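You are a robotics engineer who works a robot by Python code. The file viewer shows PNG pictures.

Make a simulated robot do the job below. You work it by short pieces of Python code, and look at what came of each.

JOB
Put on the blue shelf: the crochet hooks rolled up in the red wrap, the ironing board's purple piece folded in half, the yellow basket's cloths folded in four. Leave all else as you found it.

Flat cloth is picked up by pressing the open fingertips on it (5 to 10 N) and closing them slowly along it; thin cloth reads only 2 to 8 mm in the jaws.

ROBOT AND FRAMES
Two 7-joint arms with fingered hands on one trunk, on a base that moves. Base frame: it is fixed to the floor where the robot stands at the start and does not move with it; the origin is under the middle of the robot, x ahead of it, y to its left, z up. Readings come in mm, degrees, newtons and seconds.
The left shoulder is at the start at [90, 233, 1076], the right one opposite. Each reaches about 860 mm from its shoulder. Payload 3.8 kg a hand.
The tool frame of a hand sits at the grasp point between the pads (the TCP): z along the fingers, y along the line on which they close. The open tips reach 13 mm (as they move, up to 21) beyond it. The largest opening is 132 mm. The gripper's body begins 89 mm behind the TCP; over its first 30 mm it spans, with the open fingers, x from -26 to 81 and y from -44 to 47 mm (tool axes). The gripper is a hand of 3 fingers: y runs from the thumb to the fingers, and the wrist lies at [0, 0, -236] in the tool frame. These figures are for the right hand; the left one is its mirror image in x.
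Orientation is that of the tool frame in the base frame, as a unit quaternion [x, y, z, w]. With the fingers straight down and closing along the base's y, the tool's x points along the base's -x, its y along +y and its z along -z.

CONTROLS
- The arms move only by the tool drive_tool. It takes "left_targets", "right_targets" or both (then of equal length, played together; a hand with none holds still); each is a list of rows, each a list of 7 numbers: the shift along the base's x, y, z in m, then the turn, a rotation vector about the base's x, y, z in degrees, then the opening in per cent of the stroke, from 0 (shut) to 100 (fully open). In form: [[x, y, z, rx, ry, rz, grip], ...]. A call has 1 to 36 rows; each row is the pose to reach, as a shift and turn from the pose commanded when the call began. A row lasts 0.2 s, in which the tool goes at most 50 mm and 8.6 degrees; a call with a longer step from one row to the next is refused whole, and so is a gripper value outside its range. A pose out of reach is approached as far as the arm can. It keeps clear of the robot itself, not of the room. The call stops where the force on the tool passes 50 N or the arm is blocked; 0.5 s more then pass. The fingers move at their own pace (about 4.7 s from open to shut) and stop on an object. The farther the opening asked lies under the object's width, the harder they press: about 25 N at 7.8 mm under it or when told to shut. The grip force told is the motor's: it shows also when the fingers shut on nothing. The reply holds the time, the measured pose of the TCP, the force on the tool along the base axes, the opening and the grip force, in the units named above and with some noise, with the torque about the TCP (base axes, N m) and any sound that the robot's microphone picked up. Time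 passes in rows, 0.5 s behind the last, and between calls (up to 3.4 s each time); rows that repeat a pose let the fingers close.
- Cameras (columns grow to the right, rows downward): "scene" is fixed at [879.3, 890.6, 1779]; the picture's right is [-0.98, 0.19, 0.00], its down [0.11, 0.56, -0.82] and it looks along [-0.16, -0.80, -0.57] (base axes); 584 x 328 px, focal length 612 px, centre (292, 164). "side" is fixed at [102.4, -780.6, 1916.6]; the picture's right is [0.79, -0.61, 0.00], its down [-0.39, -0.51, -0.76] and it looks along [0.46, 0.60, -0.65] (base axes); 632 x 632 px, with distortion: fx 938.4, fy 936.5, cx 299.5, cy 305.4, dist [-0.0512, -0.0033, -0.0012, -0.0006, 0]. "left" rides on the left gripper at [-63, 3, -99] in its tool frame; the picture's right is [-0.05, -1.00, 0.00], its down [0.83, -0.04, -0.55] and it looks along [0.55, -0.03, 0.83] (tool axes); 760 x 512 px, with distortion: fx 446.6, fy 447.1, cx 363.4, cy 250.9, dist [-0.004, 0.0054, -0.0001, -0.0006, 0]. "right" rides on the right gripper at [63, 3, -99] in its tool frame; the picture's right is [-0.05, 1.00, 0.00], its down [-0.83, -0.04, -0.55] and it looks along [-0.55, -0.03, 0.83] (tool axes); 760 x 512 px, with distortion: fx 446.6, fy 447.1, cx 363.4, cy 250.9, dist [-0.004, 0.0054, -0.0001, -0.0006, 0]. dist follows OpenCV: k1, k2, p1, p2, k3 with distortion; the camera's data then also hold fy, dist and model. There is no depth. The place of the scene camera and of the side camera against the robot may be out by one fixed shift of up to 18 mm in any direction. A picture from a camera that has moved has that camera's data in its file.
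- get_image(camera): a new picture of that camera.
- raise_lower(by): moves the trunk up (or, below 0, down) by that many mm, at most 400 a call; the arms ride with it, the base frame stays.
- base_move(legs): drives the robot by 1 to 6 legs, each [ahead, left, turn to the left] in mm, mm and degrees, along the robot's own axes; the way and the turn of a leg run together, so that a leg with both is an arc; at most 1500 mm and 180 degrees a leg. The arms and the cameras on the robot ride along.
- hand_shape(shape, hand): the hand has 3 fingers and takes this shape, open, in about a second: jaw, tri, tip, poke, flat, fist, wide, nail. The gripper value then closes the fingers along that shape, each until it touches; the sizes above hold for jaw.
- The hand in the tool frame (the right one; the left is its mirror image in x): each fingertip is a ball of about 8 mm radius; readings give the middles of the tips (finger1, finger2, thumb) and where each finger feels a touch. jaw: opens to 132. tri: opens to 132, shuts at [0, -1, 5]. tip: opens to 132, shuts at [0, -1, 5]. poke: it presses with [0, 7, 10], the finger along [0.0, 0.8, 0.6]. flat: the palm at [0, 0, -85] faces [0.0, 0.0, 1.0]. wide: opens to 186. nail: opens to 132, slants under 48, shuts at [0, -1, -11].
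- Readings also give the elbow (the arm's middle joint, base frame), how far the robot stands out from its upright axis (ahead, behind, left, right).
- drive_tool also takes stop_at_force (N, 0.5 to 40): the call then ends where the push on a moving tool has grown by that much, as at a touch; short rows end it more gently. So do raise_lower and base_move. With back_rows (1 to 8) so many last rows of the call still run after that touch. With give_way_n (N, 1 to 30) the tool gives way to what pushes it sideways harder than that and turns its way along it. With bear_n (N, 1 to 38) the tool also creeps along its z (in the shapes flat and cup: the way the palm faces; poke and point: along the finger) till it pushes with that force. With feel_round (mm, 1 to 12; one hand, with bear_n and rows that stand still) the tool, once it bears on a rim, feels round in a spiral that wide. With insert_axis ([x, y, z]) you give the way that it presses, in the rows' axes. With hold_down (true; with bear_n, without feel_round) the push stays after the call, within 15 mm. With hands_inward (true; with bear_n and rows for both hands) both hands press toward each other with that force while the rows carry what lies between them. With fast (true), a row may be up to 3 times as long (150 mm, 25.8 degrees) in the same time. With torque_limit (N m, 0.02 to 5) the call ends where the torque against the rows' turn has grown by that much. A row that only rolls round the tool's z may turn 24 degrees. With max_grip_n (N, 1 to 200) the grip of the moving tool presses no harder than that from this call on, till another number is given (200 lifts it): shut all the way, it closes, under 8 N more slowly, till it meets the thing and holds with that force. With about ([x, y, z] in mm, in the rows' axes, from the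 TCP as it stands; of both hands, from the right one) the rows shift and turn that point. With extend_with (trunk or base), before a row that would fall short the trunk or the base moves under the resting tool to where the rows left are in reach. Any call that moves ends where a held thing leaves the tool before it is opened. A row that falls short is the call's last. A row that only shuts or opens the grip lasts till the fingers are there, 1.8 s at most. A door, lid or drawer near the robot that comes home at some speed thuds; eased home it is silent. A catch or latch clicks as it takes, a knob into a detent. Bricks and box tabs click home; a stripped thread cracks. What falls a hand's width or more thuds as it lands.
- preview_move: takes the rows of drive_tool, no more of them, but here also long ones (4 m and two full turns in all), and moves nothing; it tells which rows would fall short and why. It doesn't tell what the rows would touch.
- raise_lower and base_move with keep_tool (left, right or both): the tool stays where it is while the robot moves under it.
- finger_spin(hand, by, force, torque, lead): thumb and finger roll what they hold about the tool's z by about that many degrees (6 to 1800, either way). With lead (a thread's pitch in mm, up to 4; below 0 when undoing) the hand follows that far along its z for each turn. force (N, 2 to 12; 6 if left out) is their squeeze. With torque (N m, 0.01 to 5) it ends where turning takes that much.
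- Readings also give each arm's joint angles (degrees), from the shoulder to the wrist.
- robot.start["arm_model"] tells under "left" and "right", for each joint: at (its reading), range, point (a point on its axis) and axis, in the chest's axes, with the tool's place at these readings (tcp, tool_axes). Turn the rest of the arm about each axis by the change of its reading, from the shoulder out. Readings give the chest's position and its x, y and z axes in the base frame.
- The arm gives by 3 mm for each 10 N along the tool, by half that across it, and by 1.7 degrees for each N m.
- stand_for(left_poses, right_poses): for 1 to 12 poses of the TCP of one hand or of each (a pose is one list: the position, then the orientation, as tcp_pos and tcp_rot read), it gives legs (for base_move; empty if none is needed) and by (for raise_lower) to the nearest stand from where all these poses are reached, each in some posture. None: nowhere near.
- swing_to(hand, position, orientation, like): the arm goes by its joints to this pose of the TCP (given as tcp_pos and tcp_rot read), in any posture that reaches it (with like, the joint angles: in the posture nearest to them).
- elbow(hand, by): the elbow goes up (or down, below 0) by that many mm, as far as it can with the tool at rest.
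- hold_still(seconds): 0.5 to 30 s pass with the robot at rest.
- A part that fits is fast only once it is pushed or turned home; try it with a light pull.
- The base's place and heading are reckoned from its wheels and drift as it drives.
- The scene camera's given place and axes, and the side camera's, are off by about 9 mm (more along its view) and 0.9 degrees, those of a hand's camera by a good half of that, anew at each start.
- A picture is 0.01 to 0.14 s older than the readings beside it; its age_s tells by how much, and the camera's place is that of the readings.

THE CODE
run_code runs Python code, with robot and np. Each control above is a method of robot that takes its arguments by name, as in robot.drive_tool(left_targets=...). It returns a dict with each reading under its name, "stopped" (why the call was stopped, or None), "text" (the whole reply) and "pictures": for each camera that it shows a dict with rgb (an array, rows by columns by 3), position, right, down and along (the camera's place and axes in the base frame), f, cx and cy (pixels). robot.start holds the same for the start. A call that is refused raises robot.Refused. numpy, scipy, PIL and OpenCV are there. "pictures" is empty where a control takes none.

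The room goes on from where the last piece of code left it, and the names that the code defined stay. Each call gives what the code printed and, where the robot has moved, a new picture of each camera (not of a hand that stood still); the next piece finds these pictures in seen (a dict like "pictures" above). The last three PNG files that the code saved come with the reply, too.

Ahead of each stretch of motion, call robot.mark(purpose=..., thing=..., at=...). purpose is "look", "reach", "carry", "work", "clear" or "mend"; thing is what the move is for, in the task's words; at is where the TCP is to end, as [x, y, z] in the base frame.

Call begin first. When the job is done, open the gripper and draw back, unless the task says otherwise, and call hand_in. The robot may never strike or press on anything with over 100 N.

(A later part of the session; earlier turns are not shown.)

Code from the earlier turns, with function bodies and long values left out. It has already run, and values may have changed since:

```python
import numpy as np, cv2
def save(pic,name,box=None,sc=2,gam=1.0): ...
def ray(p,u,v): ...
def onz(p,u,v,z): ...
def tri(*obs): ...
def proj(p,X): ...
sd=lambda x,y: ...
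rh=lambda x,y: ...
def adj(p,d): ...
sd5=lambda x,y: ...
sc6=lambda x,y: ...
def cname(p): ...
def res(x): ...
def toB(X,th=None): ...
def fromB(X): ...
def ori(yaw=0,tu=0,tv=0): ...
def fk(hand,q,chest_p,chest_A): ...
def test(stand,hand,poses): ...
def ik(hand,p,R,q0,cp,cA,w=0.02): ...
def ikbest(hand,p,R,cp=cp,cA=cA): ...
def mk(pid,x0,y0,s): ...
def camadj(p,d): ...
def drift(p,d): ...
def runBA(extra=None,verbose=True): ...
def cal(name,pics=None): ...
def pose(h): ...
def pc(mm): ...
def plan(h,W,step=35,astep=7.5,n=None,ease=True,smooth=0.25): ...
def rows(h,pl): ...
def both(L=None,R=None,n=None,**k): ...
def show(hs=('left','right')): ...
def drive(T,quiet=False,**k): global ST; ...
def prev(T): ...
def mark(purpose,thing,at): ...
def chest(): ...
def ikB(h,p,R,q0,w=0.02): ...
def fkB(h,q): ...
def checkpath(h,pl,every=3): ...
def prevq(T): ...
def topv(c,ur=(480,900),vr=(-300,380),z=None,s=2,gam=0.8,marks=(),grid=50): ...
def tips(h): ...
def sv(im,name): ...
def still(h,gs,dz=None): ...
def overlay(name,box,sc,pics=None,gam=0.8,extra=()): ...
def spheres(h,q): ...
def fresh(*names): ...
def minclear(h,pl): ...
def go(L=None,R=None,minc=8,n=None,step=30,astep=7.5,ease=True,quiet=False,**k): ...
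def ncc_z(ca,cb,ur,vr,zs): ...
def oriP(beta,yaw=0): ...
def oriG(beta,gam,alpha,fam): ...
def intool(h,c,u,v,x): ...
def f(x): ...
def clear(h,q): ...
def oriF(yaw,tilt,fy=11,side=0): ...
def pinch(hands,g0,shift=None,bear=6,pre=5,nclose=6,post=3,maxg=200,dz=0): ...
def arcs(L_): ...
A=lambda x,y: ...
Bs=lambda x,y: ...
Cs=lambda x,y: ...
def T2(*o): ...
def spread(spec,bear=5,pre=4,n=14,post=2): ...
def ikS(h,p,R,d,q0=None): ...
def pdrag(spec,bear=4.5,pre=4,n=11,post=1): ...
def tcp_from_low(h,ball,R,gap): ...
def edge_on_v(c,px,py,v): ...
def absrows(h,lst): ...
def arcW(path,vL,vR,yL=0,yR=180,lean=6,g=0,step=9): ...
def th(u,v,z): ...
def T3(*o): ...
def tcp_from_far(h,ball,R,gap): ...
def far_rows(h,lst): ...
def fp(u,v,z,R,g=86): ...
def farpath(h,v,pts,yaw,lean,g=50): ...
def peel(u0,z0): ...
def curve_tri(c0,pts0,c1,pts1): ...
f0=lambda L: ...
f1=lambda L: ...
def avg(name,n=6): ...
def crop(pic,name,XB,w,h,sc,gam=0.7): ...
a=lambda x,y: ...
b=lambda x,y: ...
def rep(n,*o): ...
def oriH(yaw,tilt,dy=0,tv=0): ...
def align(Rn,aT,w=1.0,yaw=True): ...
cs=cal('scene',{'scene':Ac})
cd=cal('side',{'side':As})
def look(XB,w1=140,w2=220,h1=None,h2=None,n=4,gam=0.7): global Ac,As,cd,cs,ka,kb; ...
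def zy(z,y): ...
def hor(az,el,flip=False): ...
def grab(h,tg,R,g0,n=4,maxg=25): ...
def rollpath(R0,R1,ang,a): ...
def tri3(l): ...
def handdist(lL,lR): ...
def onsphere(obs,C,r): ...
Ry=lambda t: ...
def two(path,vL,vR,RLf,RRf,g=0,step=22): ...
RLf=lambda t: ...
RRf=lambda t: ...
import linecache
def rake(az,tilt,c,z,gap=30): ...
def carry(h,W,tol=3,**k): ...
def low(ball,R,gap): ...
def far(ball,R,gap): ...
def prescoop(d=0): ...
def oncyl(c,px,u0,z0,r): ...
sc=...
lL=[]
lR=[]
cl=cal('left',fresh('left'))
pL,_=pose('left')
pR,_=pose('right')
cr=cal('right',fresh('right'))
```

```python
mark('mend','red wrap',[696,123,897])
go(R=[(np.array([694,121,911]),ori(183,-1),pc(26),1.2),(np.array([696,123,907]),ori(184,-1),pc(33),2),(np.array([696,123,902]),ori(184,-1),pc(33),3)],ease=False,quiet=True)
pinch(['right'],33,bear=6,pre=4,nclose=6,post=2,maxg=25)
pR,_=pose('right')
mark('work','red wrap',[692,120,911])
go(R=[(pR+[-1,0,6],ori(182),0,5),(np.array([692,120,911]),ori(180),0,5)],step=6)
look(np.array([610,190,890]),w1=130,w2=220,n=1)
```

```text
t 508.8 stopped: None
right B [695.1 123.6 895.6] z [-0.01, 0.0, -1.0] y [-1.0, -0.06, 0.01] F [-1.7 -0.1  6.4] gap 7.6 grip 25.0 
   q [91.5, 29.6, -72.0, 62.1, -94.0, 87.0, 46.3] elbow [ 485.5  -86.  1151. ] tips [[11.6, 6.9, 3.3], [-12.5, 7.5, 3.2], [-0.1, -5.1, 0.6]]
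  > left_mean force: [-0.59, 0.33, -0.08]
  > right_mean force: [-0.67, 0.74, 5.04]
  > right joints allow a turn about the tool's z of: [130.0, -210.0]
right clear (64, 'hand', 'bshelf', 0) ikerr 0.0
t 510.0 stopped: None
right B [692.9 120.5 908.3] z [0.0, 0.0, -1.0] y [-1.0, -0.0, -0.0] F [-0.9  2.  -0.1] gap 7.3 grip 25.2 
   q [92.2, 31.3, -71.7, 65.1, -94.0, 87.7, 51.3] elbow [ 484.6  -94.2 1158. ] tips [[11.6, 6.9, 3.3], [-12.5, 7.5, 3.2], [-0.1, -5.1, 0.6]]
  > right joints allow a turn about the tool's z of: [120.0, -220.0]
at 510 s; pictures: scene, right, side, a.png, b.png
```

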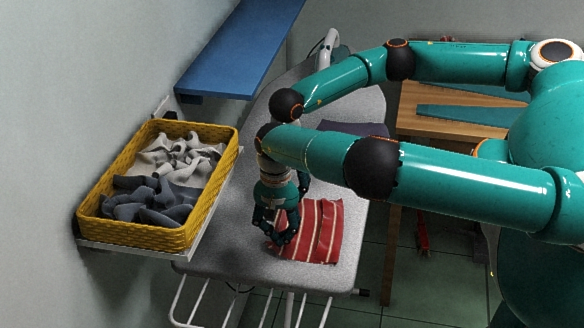

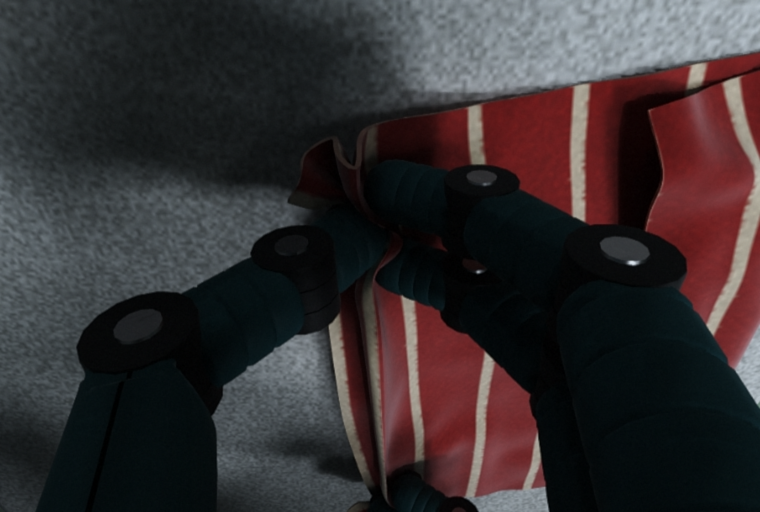

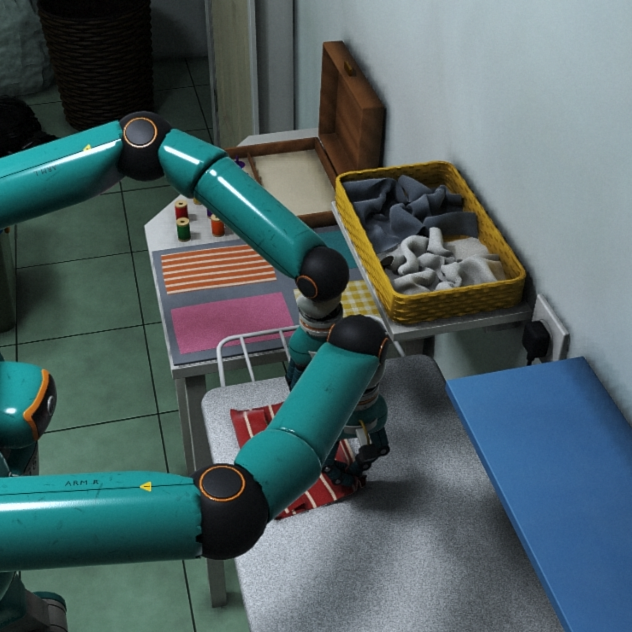

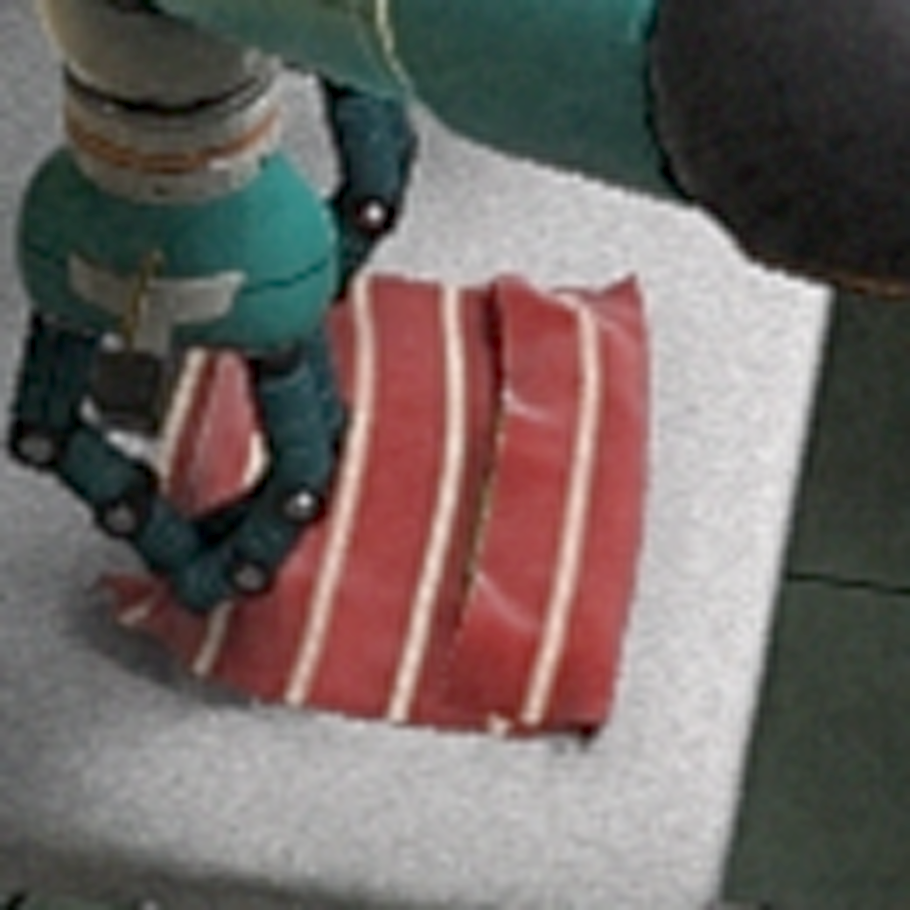

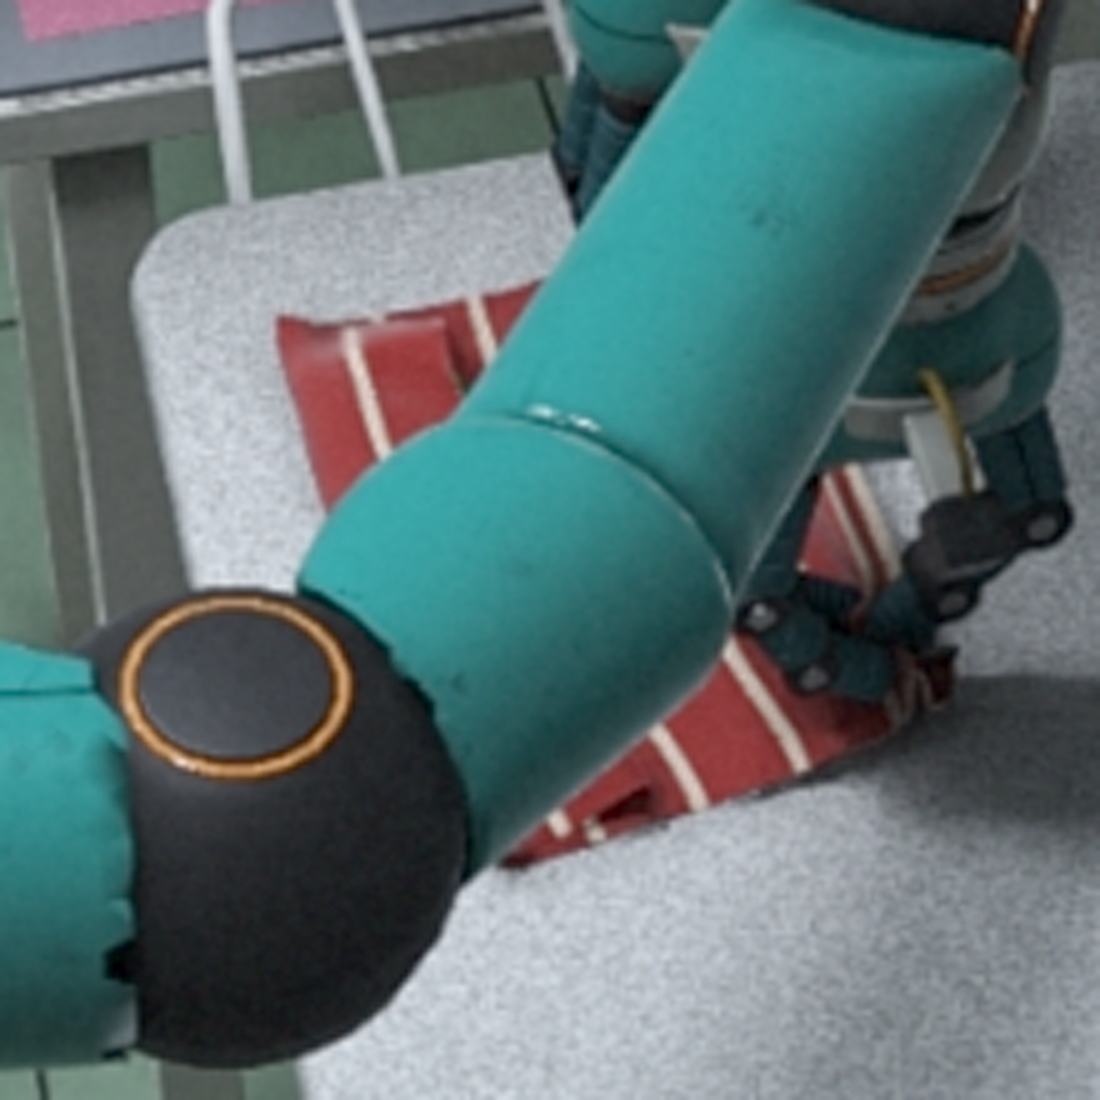

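```python
cl=cal('left',fresh('left'));cr=cal('right',fresh('right'))
sv(np.hstack([topv(cl,ur=(500,740),vr=(70,320),s=2.3,z=882,grid=20,marks=tips('left')),topv(cr,ur=(500,740),vr=(70,320),s=2.3,z=889,grid=20,marks=tips('right')),topv(cs,ur=(500,740),vr=(70,320),s=2.3,z=888,grid=20)]),'c.png')
```

```text
at 510 s; pictures: c.png
```

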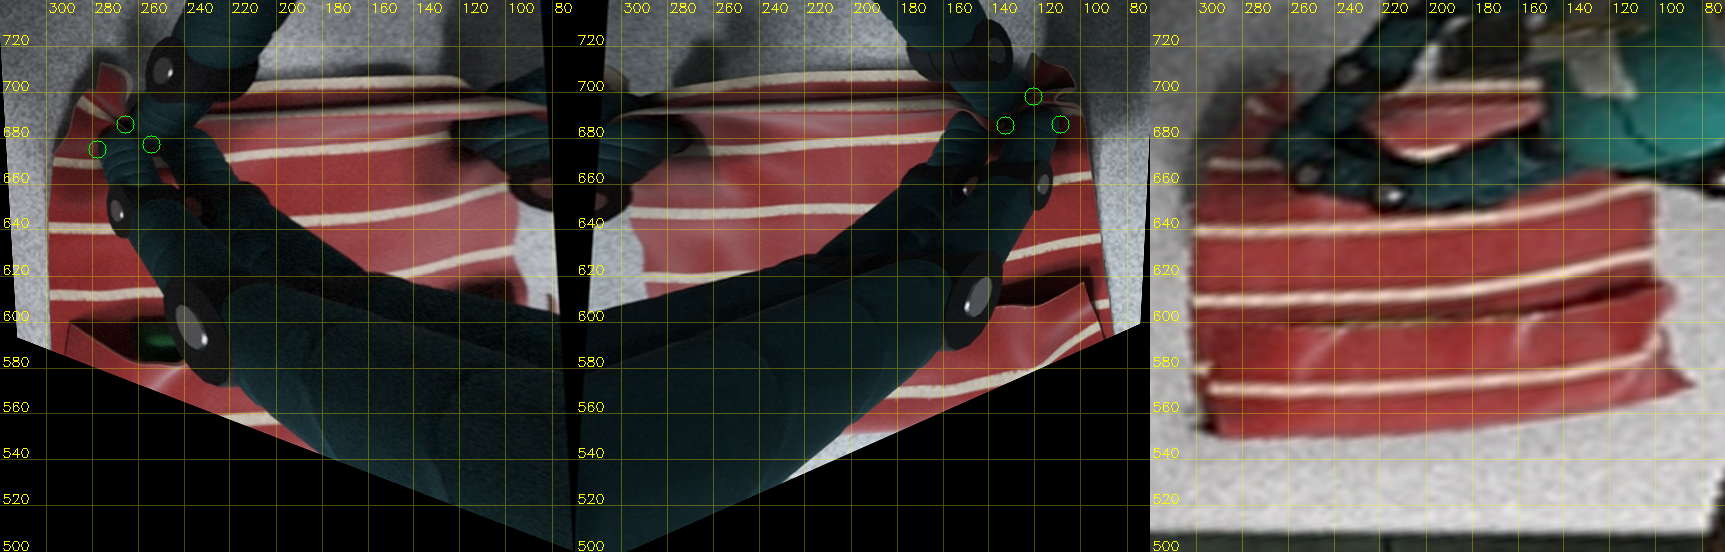

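```python
rel=[(76,45,0),(46,76,3),(6,87,10),(-31,77,20),(-57,53,31),(-68,31,37),(-71,22,40)]
WL=[];WR=[]
for i,(du,dz,t) in enumerate(rel):
    RL=ori(180,t);RR=ori(180,t);st=16 if i<6 else 7
    k=0.91+0.05*(1-i/6)
    WL.append((np.array([594+du,266,878+dz])-RL.apply([0,0,5]),RL,0,st))
    WR.append((np.array([606+du*k,124,878+dz*(k if i<5 else 1)])+[4,-3,7]-RR.apply([0,0,5]),RR,0,st))
mark('work','red wrap',WL[-1][0])
go(L=WL,R=WR,step=16,astep=6)
look(np.array([560,190,890]),w1=110,w2=180,n=1)
```

```text
left clear (42, 'palm', 'bshelf', 0) ikerr 0.0
right clear (69, 'palm', 'bshelf', 1) ikerr 0.0
t 513.9 stopped: None
left B [519.7 265.6 904.1] z [0.65, -0.0, -0.76] y [-0.76, 0.01, -0.65] F [-2.4 -0.2  1. ] gap 3.6 grip 24.9 
   q [120.9, 34.3, -121.1, 139.1, 41.2, -76.0, -34.8] elbow [ 477.1  443.  1299. ] tips [[-11.9, 7.3, 3.9], [11.5, 5.4, 4.3], [0.5, -3.5, 0.7]]
right B [541.6 121.4 909.9] z [0.64, 0.0, -0.77] y [-0.77, 0.0, -0.64] F [-0.8  2.5  0. ] gap 7.3 grip 24.8 
   q [85.6, 42.9, -84.2, 134.5, -143.3, 96.7, 110.0] elbow [ 463.6 -165.7 1136.9] tips [[11.6, 6.9, 3.3], [-12.5, 7.5, 3.2], [-0.1, -5.1, 0.6]]
  > left joints allow a turn about the tool's z of: [180.0, -270.0]
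  > right joints allow a turn about the tool's z of: [90.0, -350.0]
at 514 s; pictures: scene, right, left, side, a.png, b.png
```

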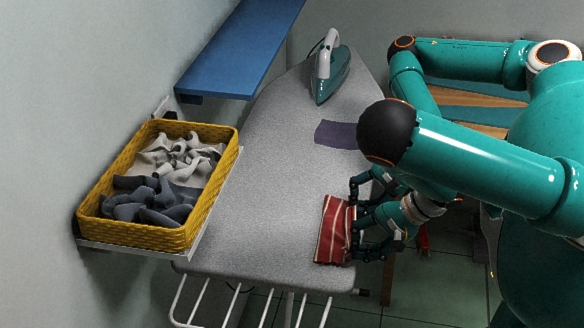

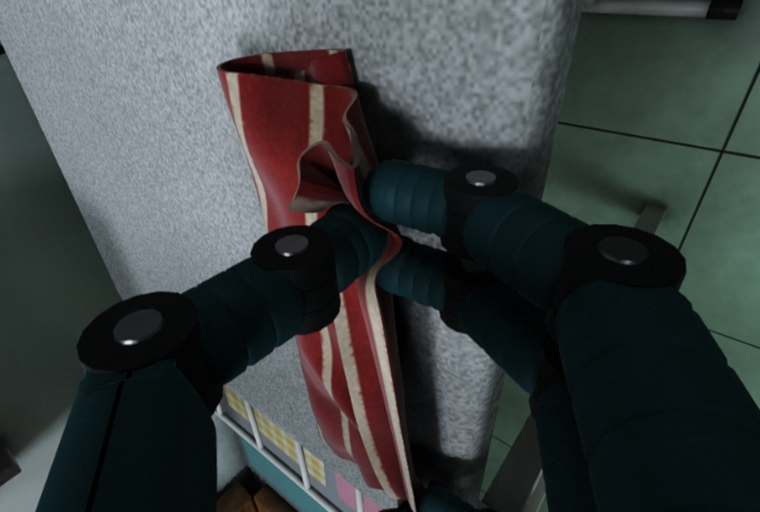

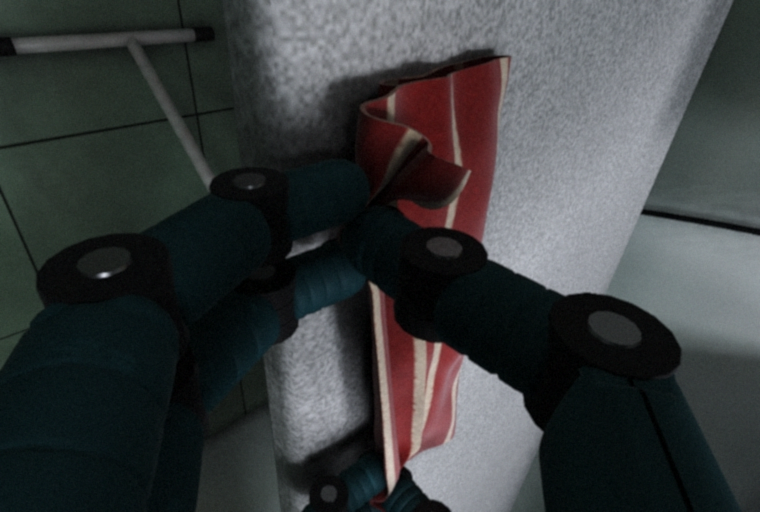

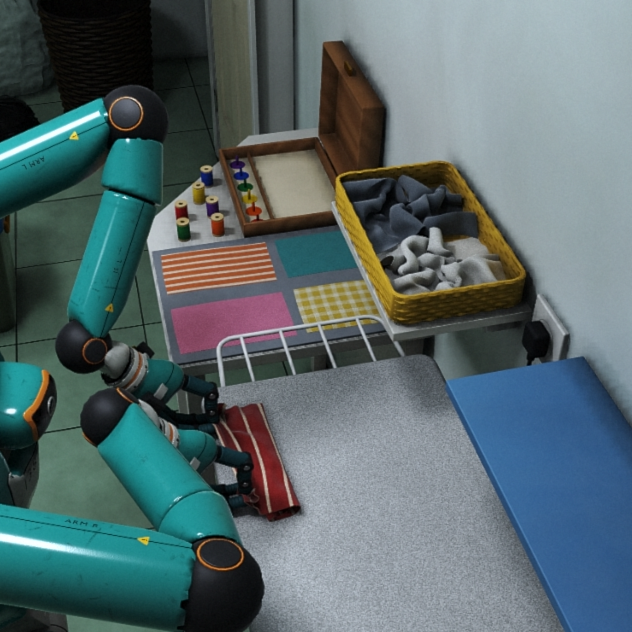

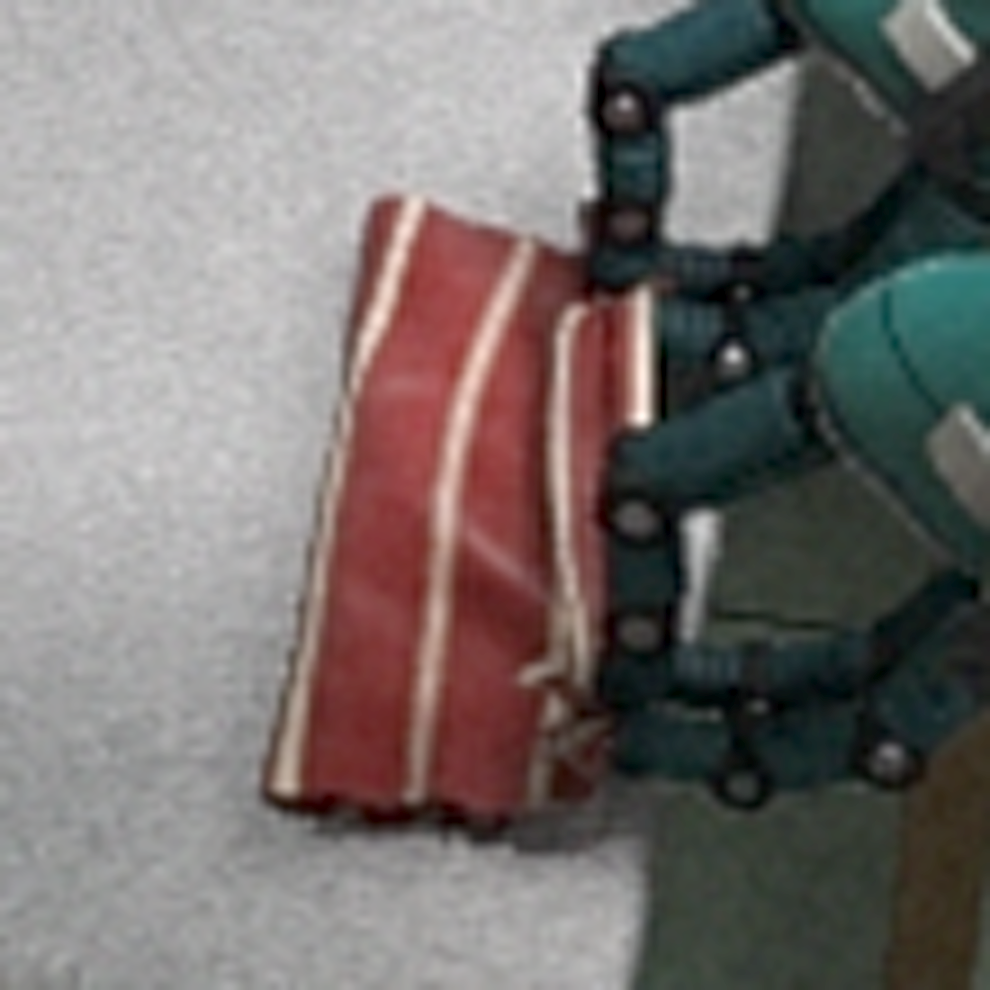

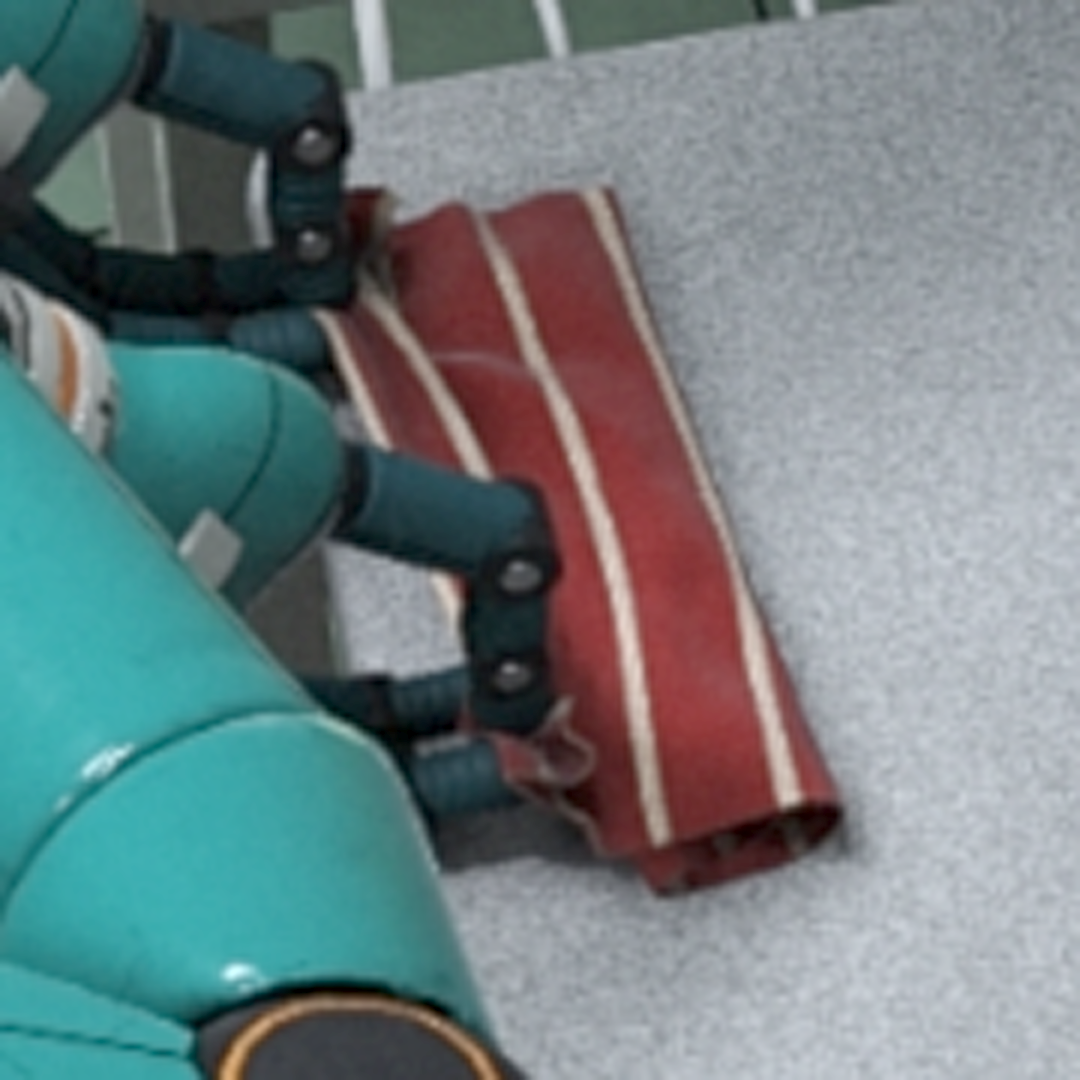

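```python
look(np.array([560,190,890]),w1=110,w2=180,n=2)
sv(np.hstack([topv(cd,ur=(480,660),vr=(70,320),s=3,z=892,grid=20),topv(cs,ur=(480,660),vr=(70,320),s=3,z=892,grid=20)]),'c.png')
for d in (90,120):
    RLc=ori(180,57,-7);RRc=ori(180,57,7)
    WL=[(np.array([560+d,245,935]),ori(180,0,-6),None),(low([501+d,235,862],ori(180,28,-7),36),ori(180,28,-7),None),(low([501+d,235,862],RLc,36),RLc,None)]
    WR=[(np.array([560+d,140,935]),ori(180,0,6),None),(low([503+d,146,868],ori(180,28,7),36),ori(180,28,7),None),(low([503+d,146,868],RRc,36),RRc,None)]
    T=both(L=WL,R=WR,step=30,astep=8);print(d,len(T['left_targets']),robot.preview_move(**T)['text'][:330])
    a1=plan('left',WL,n=len(T['left_targets']));a2=plan('right',WR,n=len(T['left_targets']))
    print(handdist(list(zip(a1[0],a1[1])),list(zip(a2[0],a2[1]))))
```

```text
90 14 every row is in reach
left fingertips at the last pose, as now bent (base frame): [[651.0, -14.0, 877.0], [641.0, -36.0, 880.0], [648.0, -25.0, 889.0]]
right fingertips at the last pose, as now bent (base frame): [[606.0, -122.0, 886.0], [614.0, -99.0, 887.0], [613.0, -113.0, 898.0]]
([71, 71, 71, 71, 70, 67, 63, 59, 55, 53, 53, 53, 53, 53, 53], array([ 100.,   37., -114.,  127.,   14.,  -87.,  -44.]), array([ 109.,   32., -121.,  126., -162.,   83.,  144.]))
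120 15 every row is in reach
left fingertips at the last pose, as now bent (base frame): [[678.0, -26.0, 877.0], [668.0, -48.0, 880.0], [676.0, -37.0, 889.0]]
right fingertips at the last pose, as now bent (base frame): [[633.0, -134.0, 886.0], [641.0, -111.0, 887.0], [640.0, -125.0, 898.0]]
([71, 71, 71, 71, 70, 67, 63, 59, 55, 53, 53, 53, 53, 53, 53], array([  99.,   38., -112.,  122.,   15.,  -81.,  -48.]), array([ 108.,   34., -120.,  121., -162.,   77.,  141.]))
at 514 s; pictures: scene, side, a.png, b.png, c.png
```

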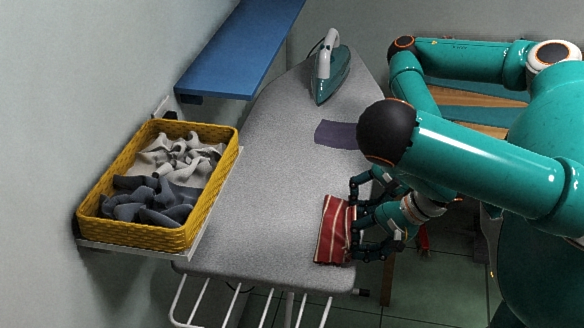

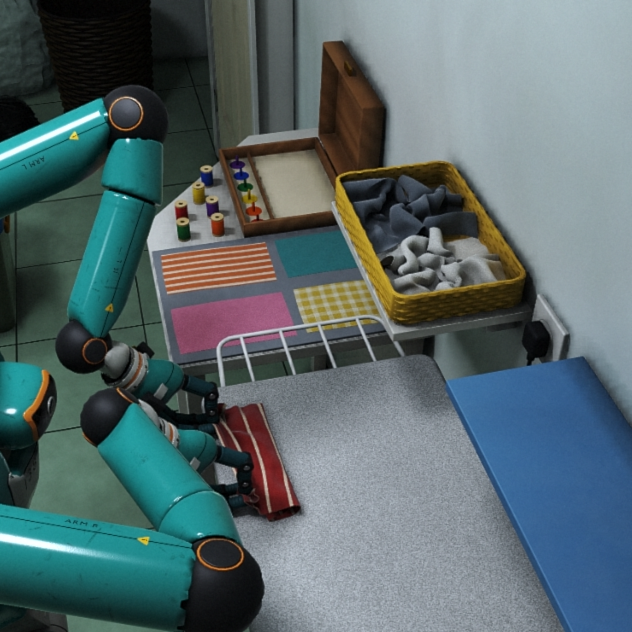

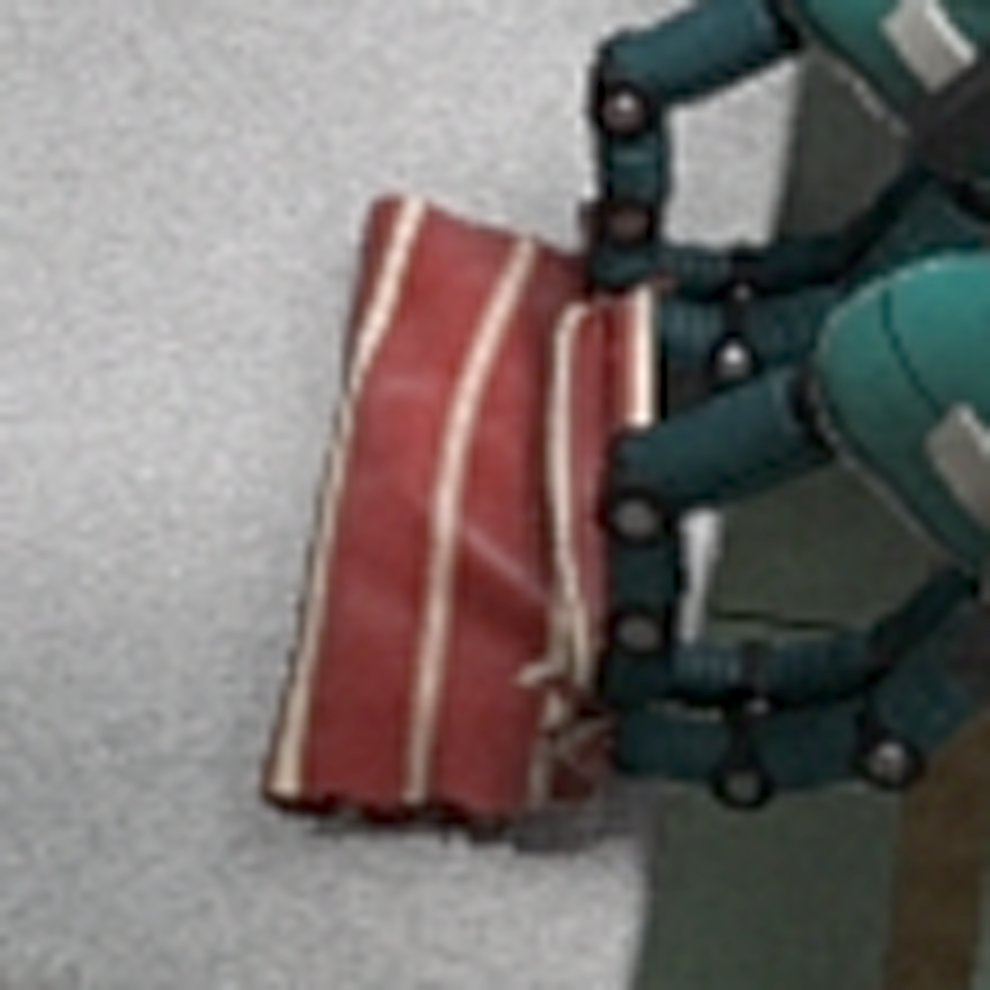

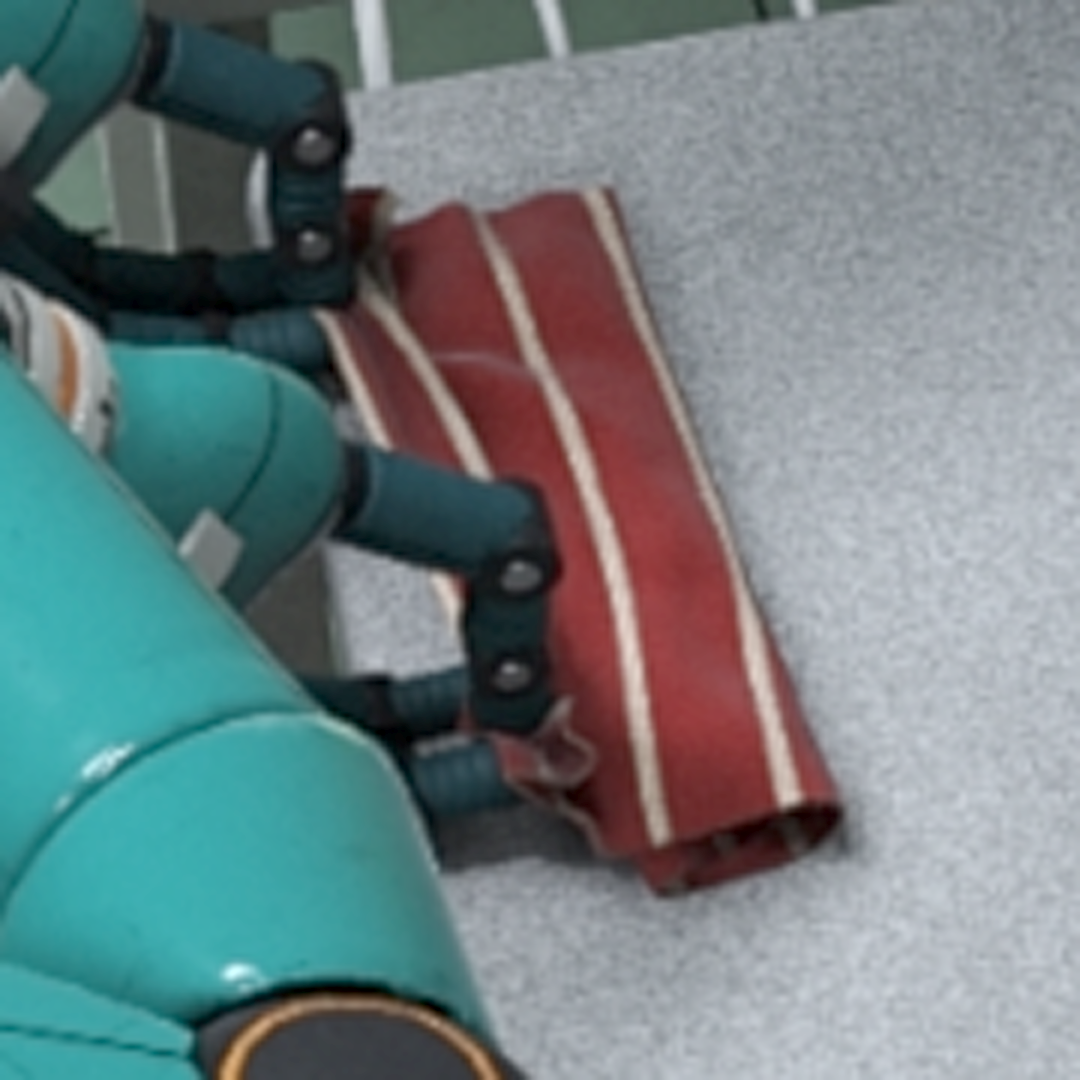

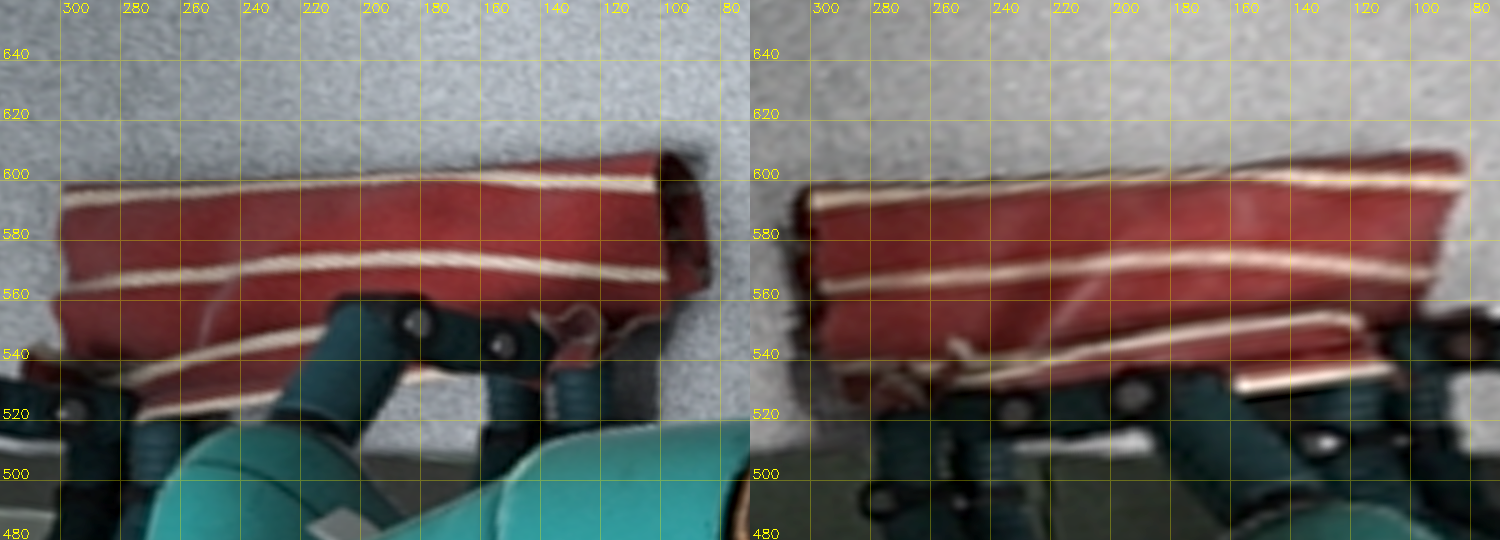

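```python
tl=tips('left')[:2].mean(0);tr=tips('right')[:2].mean(0);print(tl,tr)
sc=[(-2,-1,9,40),(-5,-2,15,40),(-9,-2,21,39),(-12,0,27,36),(-13,5,33,32),(-12,12,39,27),(-9,19,45,21),(-4,25,51,15),(1,29,57,10),(5,31,63,6),(8,32,69,3),(10,32,75,1),(11,32,80,0)]
lL=[];lR=[]
for i,(du,dz,g,t) in enumerate(sc):
    k=np.clip((i-4)/8,0,1);k=k*k*(3-2*k)
    RL=ori(180,t,-7*k);RR=ori(180,t,7*k)
    lL.append((low(tl+[du,(236-tl[1])*k,dz],RL,g),RL,pc(g)));lR.append((low(tr+[du-12*k,(146-tr[1])*k,dz+1.5*k],RR,g),RR,pc(g)))
T={'left_targets':absrows('left',lL),'right_targets':absrows('right',lR)}
t=robot.preview_move(**T)['text'];print(t[:200]);print(handdist(lL,lR))
if 'short' not in t:
    mark('clear','red wrap',lL[-1][0]);drive(T)
    mark('reach','red wrap with hooks',lL[-1][0])
    ST=dict(robot.base_move(legs=[[-90,0,0]],keep_tool='both'));show()
    print(tips('left'),tips('right'))
    cl=cal('left',fresh('left'));cr=cal('right',fresh('right'))
    sv(np.hstack([topv(cl,ur=(470,660),vr=(70,320),s=3,z=888,grid=20,marks=tips('left')),topv(cr,ur=(470,660),vr=(70,320),s=3,z=895,grid=20,marks=tips('right'))]),'c.png')
```

```text
[517.5 265.8 896.9] [538.1 121.9 902.8]
every row is in reach
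left fingertips at the last pose, as now bent (base frame): [[622.0, -1.0, 927.0], [613.0, -24.0, 930.0], [627.0, -16.0, 933.0]]
right fingertips at the last pose, as now bent (b
([69, 69, 69, 69, 69, 69, 69, 70, 70, 67, 61, 55, 53], array([ 116.,   47., -106.,  102.,  110.,  -57., -109.]), array([ 88.,  42., -66.,  98., -92.,  87.,  73.]))
t 517.0 stopped: None
left B [576.8 236.9 931.6] z [-0.01, -0.12, -0.99] y [-1.0, -0.0, 0.01] F [-0.4  0.4 -0.1] gap 78.8 grip 0.0 
   q [119.3, 45.7, -110.7, 101.8, 113.5, -53.5, -111.5] elbow [ 464.   502.8 1306.9] tips [[-12.3, 47.2, 5.7], [11.7, 47.1, 5.0], [-0.2, -49.3, 4.7]]
right B [585.8 144.4 941. ] z [0.0, 0.12, -0.99] y [-1.0, 0.0, -0.0] F [-0.5  0.6  0.1] gap 79.1 grip 0.1 
   q [89.0, 42.9, -67.2, 98.5, -91.4, 85.9, 72.8] elbow [ 468.5 -159.1 1162.9] tips [[12.7, 47.2, 5.1], [-11.5, 47.7, 6.4], [-0.1, -49.8, 3.5]]
  > left joints allow a turn about the tool's z of: [60.0, -310.0]
  > right joints allow a turn about the tool's z of: [100.0, -240.0]
t 519.5 stopped: None
left B [576.4 238.4 931.3] z [-0.01, -0.12, -0.99] y [-1.0, -0.0, 0.01] F [-0.2  0.4  0.2] gap 79.2 grip 0.2 
   q [112.9, 38.9, -106.1, 77.1, 118.7, -62.5, -127.8] elbow [ 390.9  477.4 1267.9] tips [[-12.3, 47.2, 5.7], [11.7, 47.1, 5.0], [-0.2, -49.3, 4.7]]
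right B [585.8 145.5 940.6] z [0.0, 0.12, -0.99] y [-1.0, -0.0, -0.0] F [-0.7  0.7 -0.1] gap 79.1 grip 0.0 
   q [92.2, 35.0, -67.6, 72.8, -90.5, 86.4, 55.3] elbow [ 392.1 -112.  1165.8] tips [[12.7, 47.2, 5.1], [-11.5, 47.7, 6.4], [-0.1, -49.8, 3.5]]
[[529.1 249.9 924.5]
 [529.3 226.1 928.1]
 [625.7 238.1 926.3]] [[538.6 133.5 933.8]
 [538.1 157.7 935.5]
 [635.6 146.1 937.3]]
at 520 s; pictures: scene, right, left, side, c.png
```

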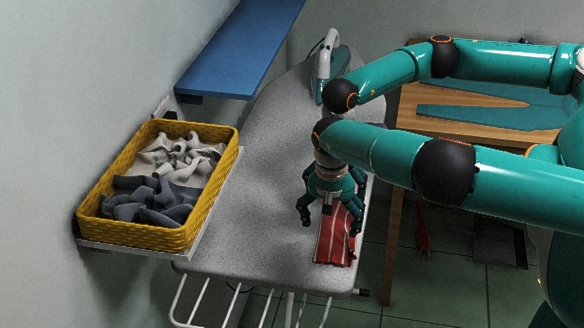

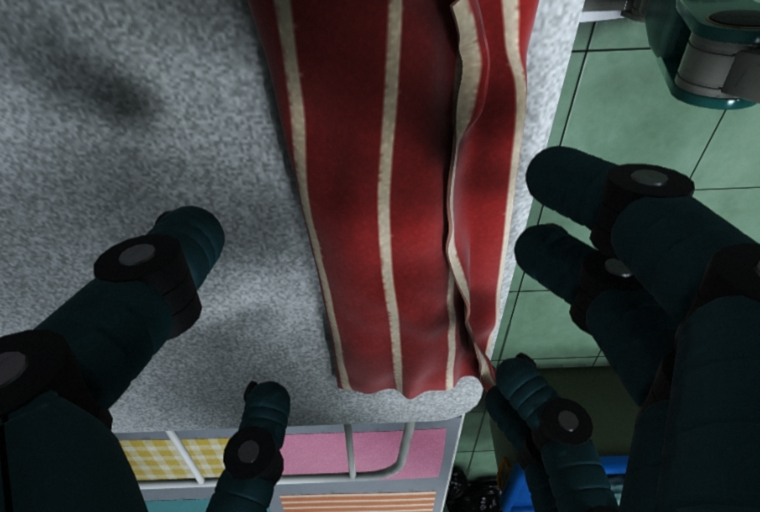

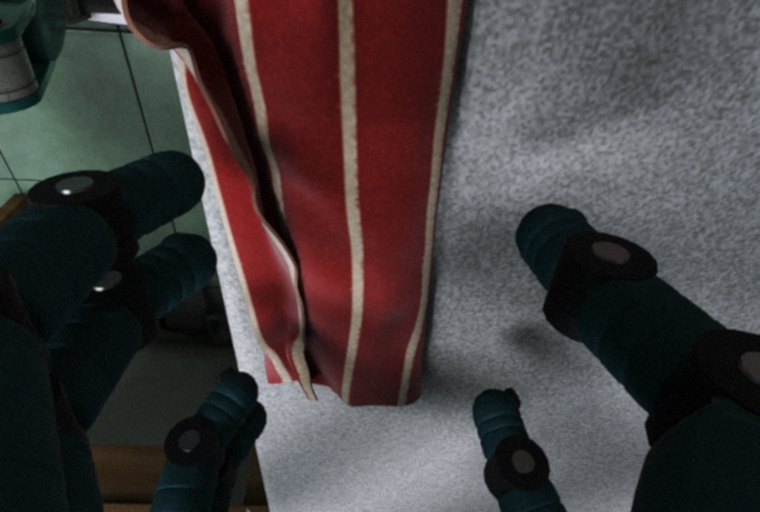

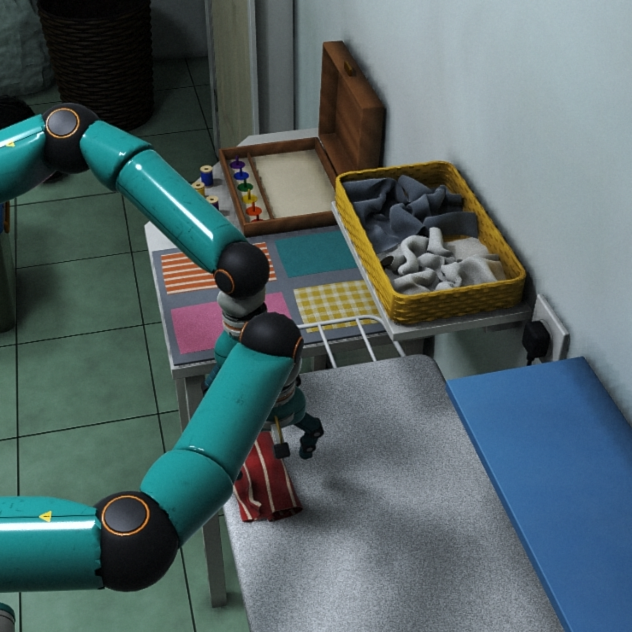

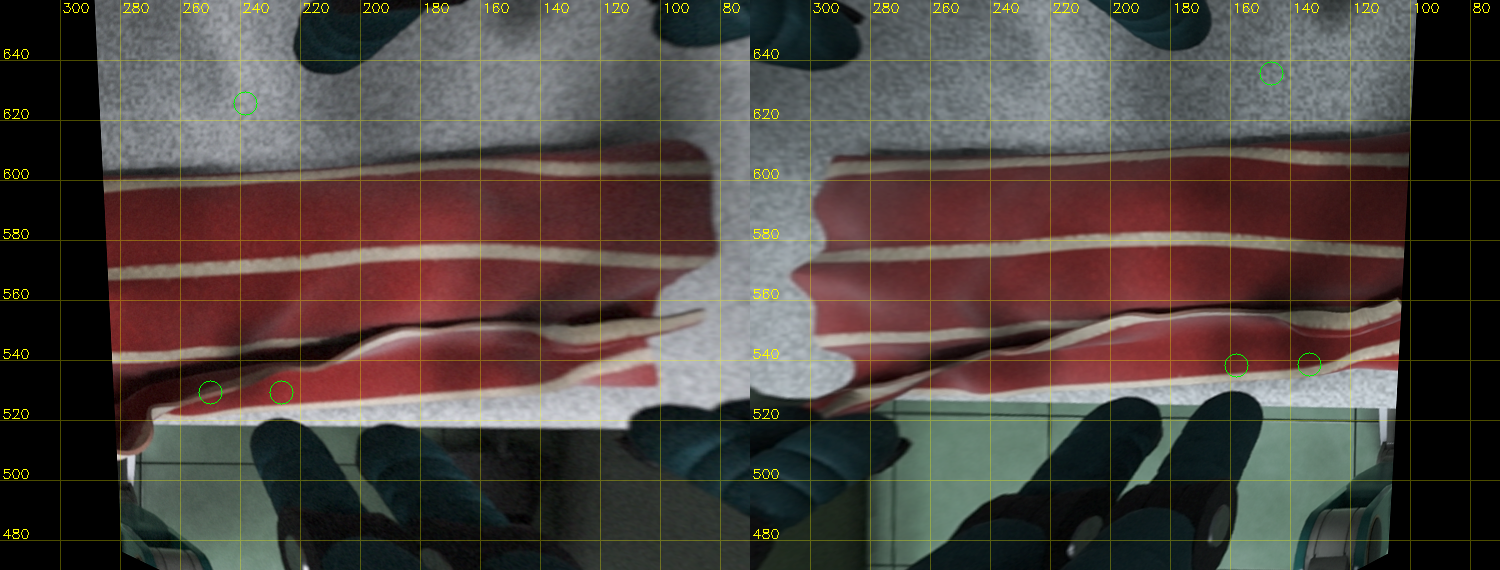

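```python
def thumbrows(h,v,pts,lean):
    out=[]
    for u,z,t,g in pts:
        R=ori(180,t,lean);out.append((far([u,v,z],R,g),R,pc(g)))
    return out
ptsL=[(624,918,0,84),(622,906,0,89),(620,895,0,94),(618,888.5,0,98),(614,887,0,98),(608,887,1,98),(601,887,2,97),(594,887,3,95),(587,887,4,92),(580,887,5,89),(573,887,6,86),(566,887,7,83),(561,887,8,80),(558,887,8,78)]
ptsR=[(u+9-(9-2.5)*np.clip((614-u)/50,0,1),z+7.5,t,g) for u,z,t,g in ptsL]
lL=thumbrows('left',237,ptsL,-7);lR=thumbrows('right',146,ptsR,7)
T={'left_targets':absrows('left',lL),'right_targets':absrows('right',lR)}
print(robot.preview_move(**T)['text'][:100])
mark('carry','red wrap with hooks',lL[-1][0])
drive(T)
print(tips('left'),tips('right'))
cl=cal('left',fresh('left'));cr=cal('right',fresh('right'));look(np.array([520,190,880]),w1=110,w2=180,n=1)
sv(np.hstack([topv(cl,ur=(440,600),vr=(70,320),s=3,z=890,grid=20,marks=tips('left')),topv(cr,ur=(440,600),vr=(70,320),s=3,z=897,grid=20,marks=tips('right'))]),'c.png')
```

```text
every row is in reach
left fingertips at the last pose, as now bent (base frame): [[525.0, 40.0, 872
t 522.8 stopped: None
left B [509.8 237.2 885.2] z [0.14, -0.12, -0.98] y [-0.99, -0.01, -0.14] F [-0.8  0.8  0.4] gap 78.0 grip 0.0 
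   q [117.5, 41.9, -116.4, 102.8, 98.6, -43.3, -100.8] elbow [ 381.7  489.7 1292.9] tips [[-12.2, 46.7, 5.3], [11.9, 45.3, 5.0], [0.4, -47.8, 3.4]]
right B [512.5 146.  892.3] z [0.13, 0.12, -0.98] y [-0.99, 0.0, -0.13] F [-0.2  0.5 -0.1] gap 77.4 grip 0.0 
   q [85.0, 42.4, -71.2, 100.7, -103.4, 79.1, 75.2] elbow [ 373.4 -161.4 1140.1] tips [[11.9, 46.0, 5.3], [-11.8, 46.7, 5.5], [0.0, -47.9, 3.8]]
  > left joints allow a turn about the tool's z of: [70.0, -300.0]
  > right joints allow a turn about the tool's z of: [100.0, -250.0]
[[464.5 248.3 871.9]
 [465.6 224.5 875.4]
 [557.6 236.8 888.6]] [[467.8 135.1 879.5]
 [466.9 158.6 882. ]
 [560.5 146.2 895. ]]
at 523 s; pictures: scene, right, left, side, a.png, b.png, c.png
```

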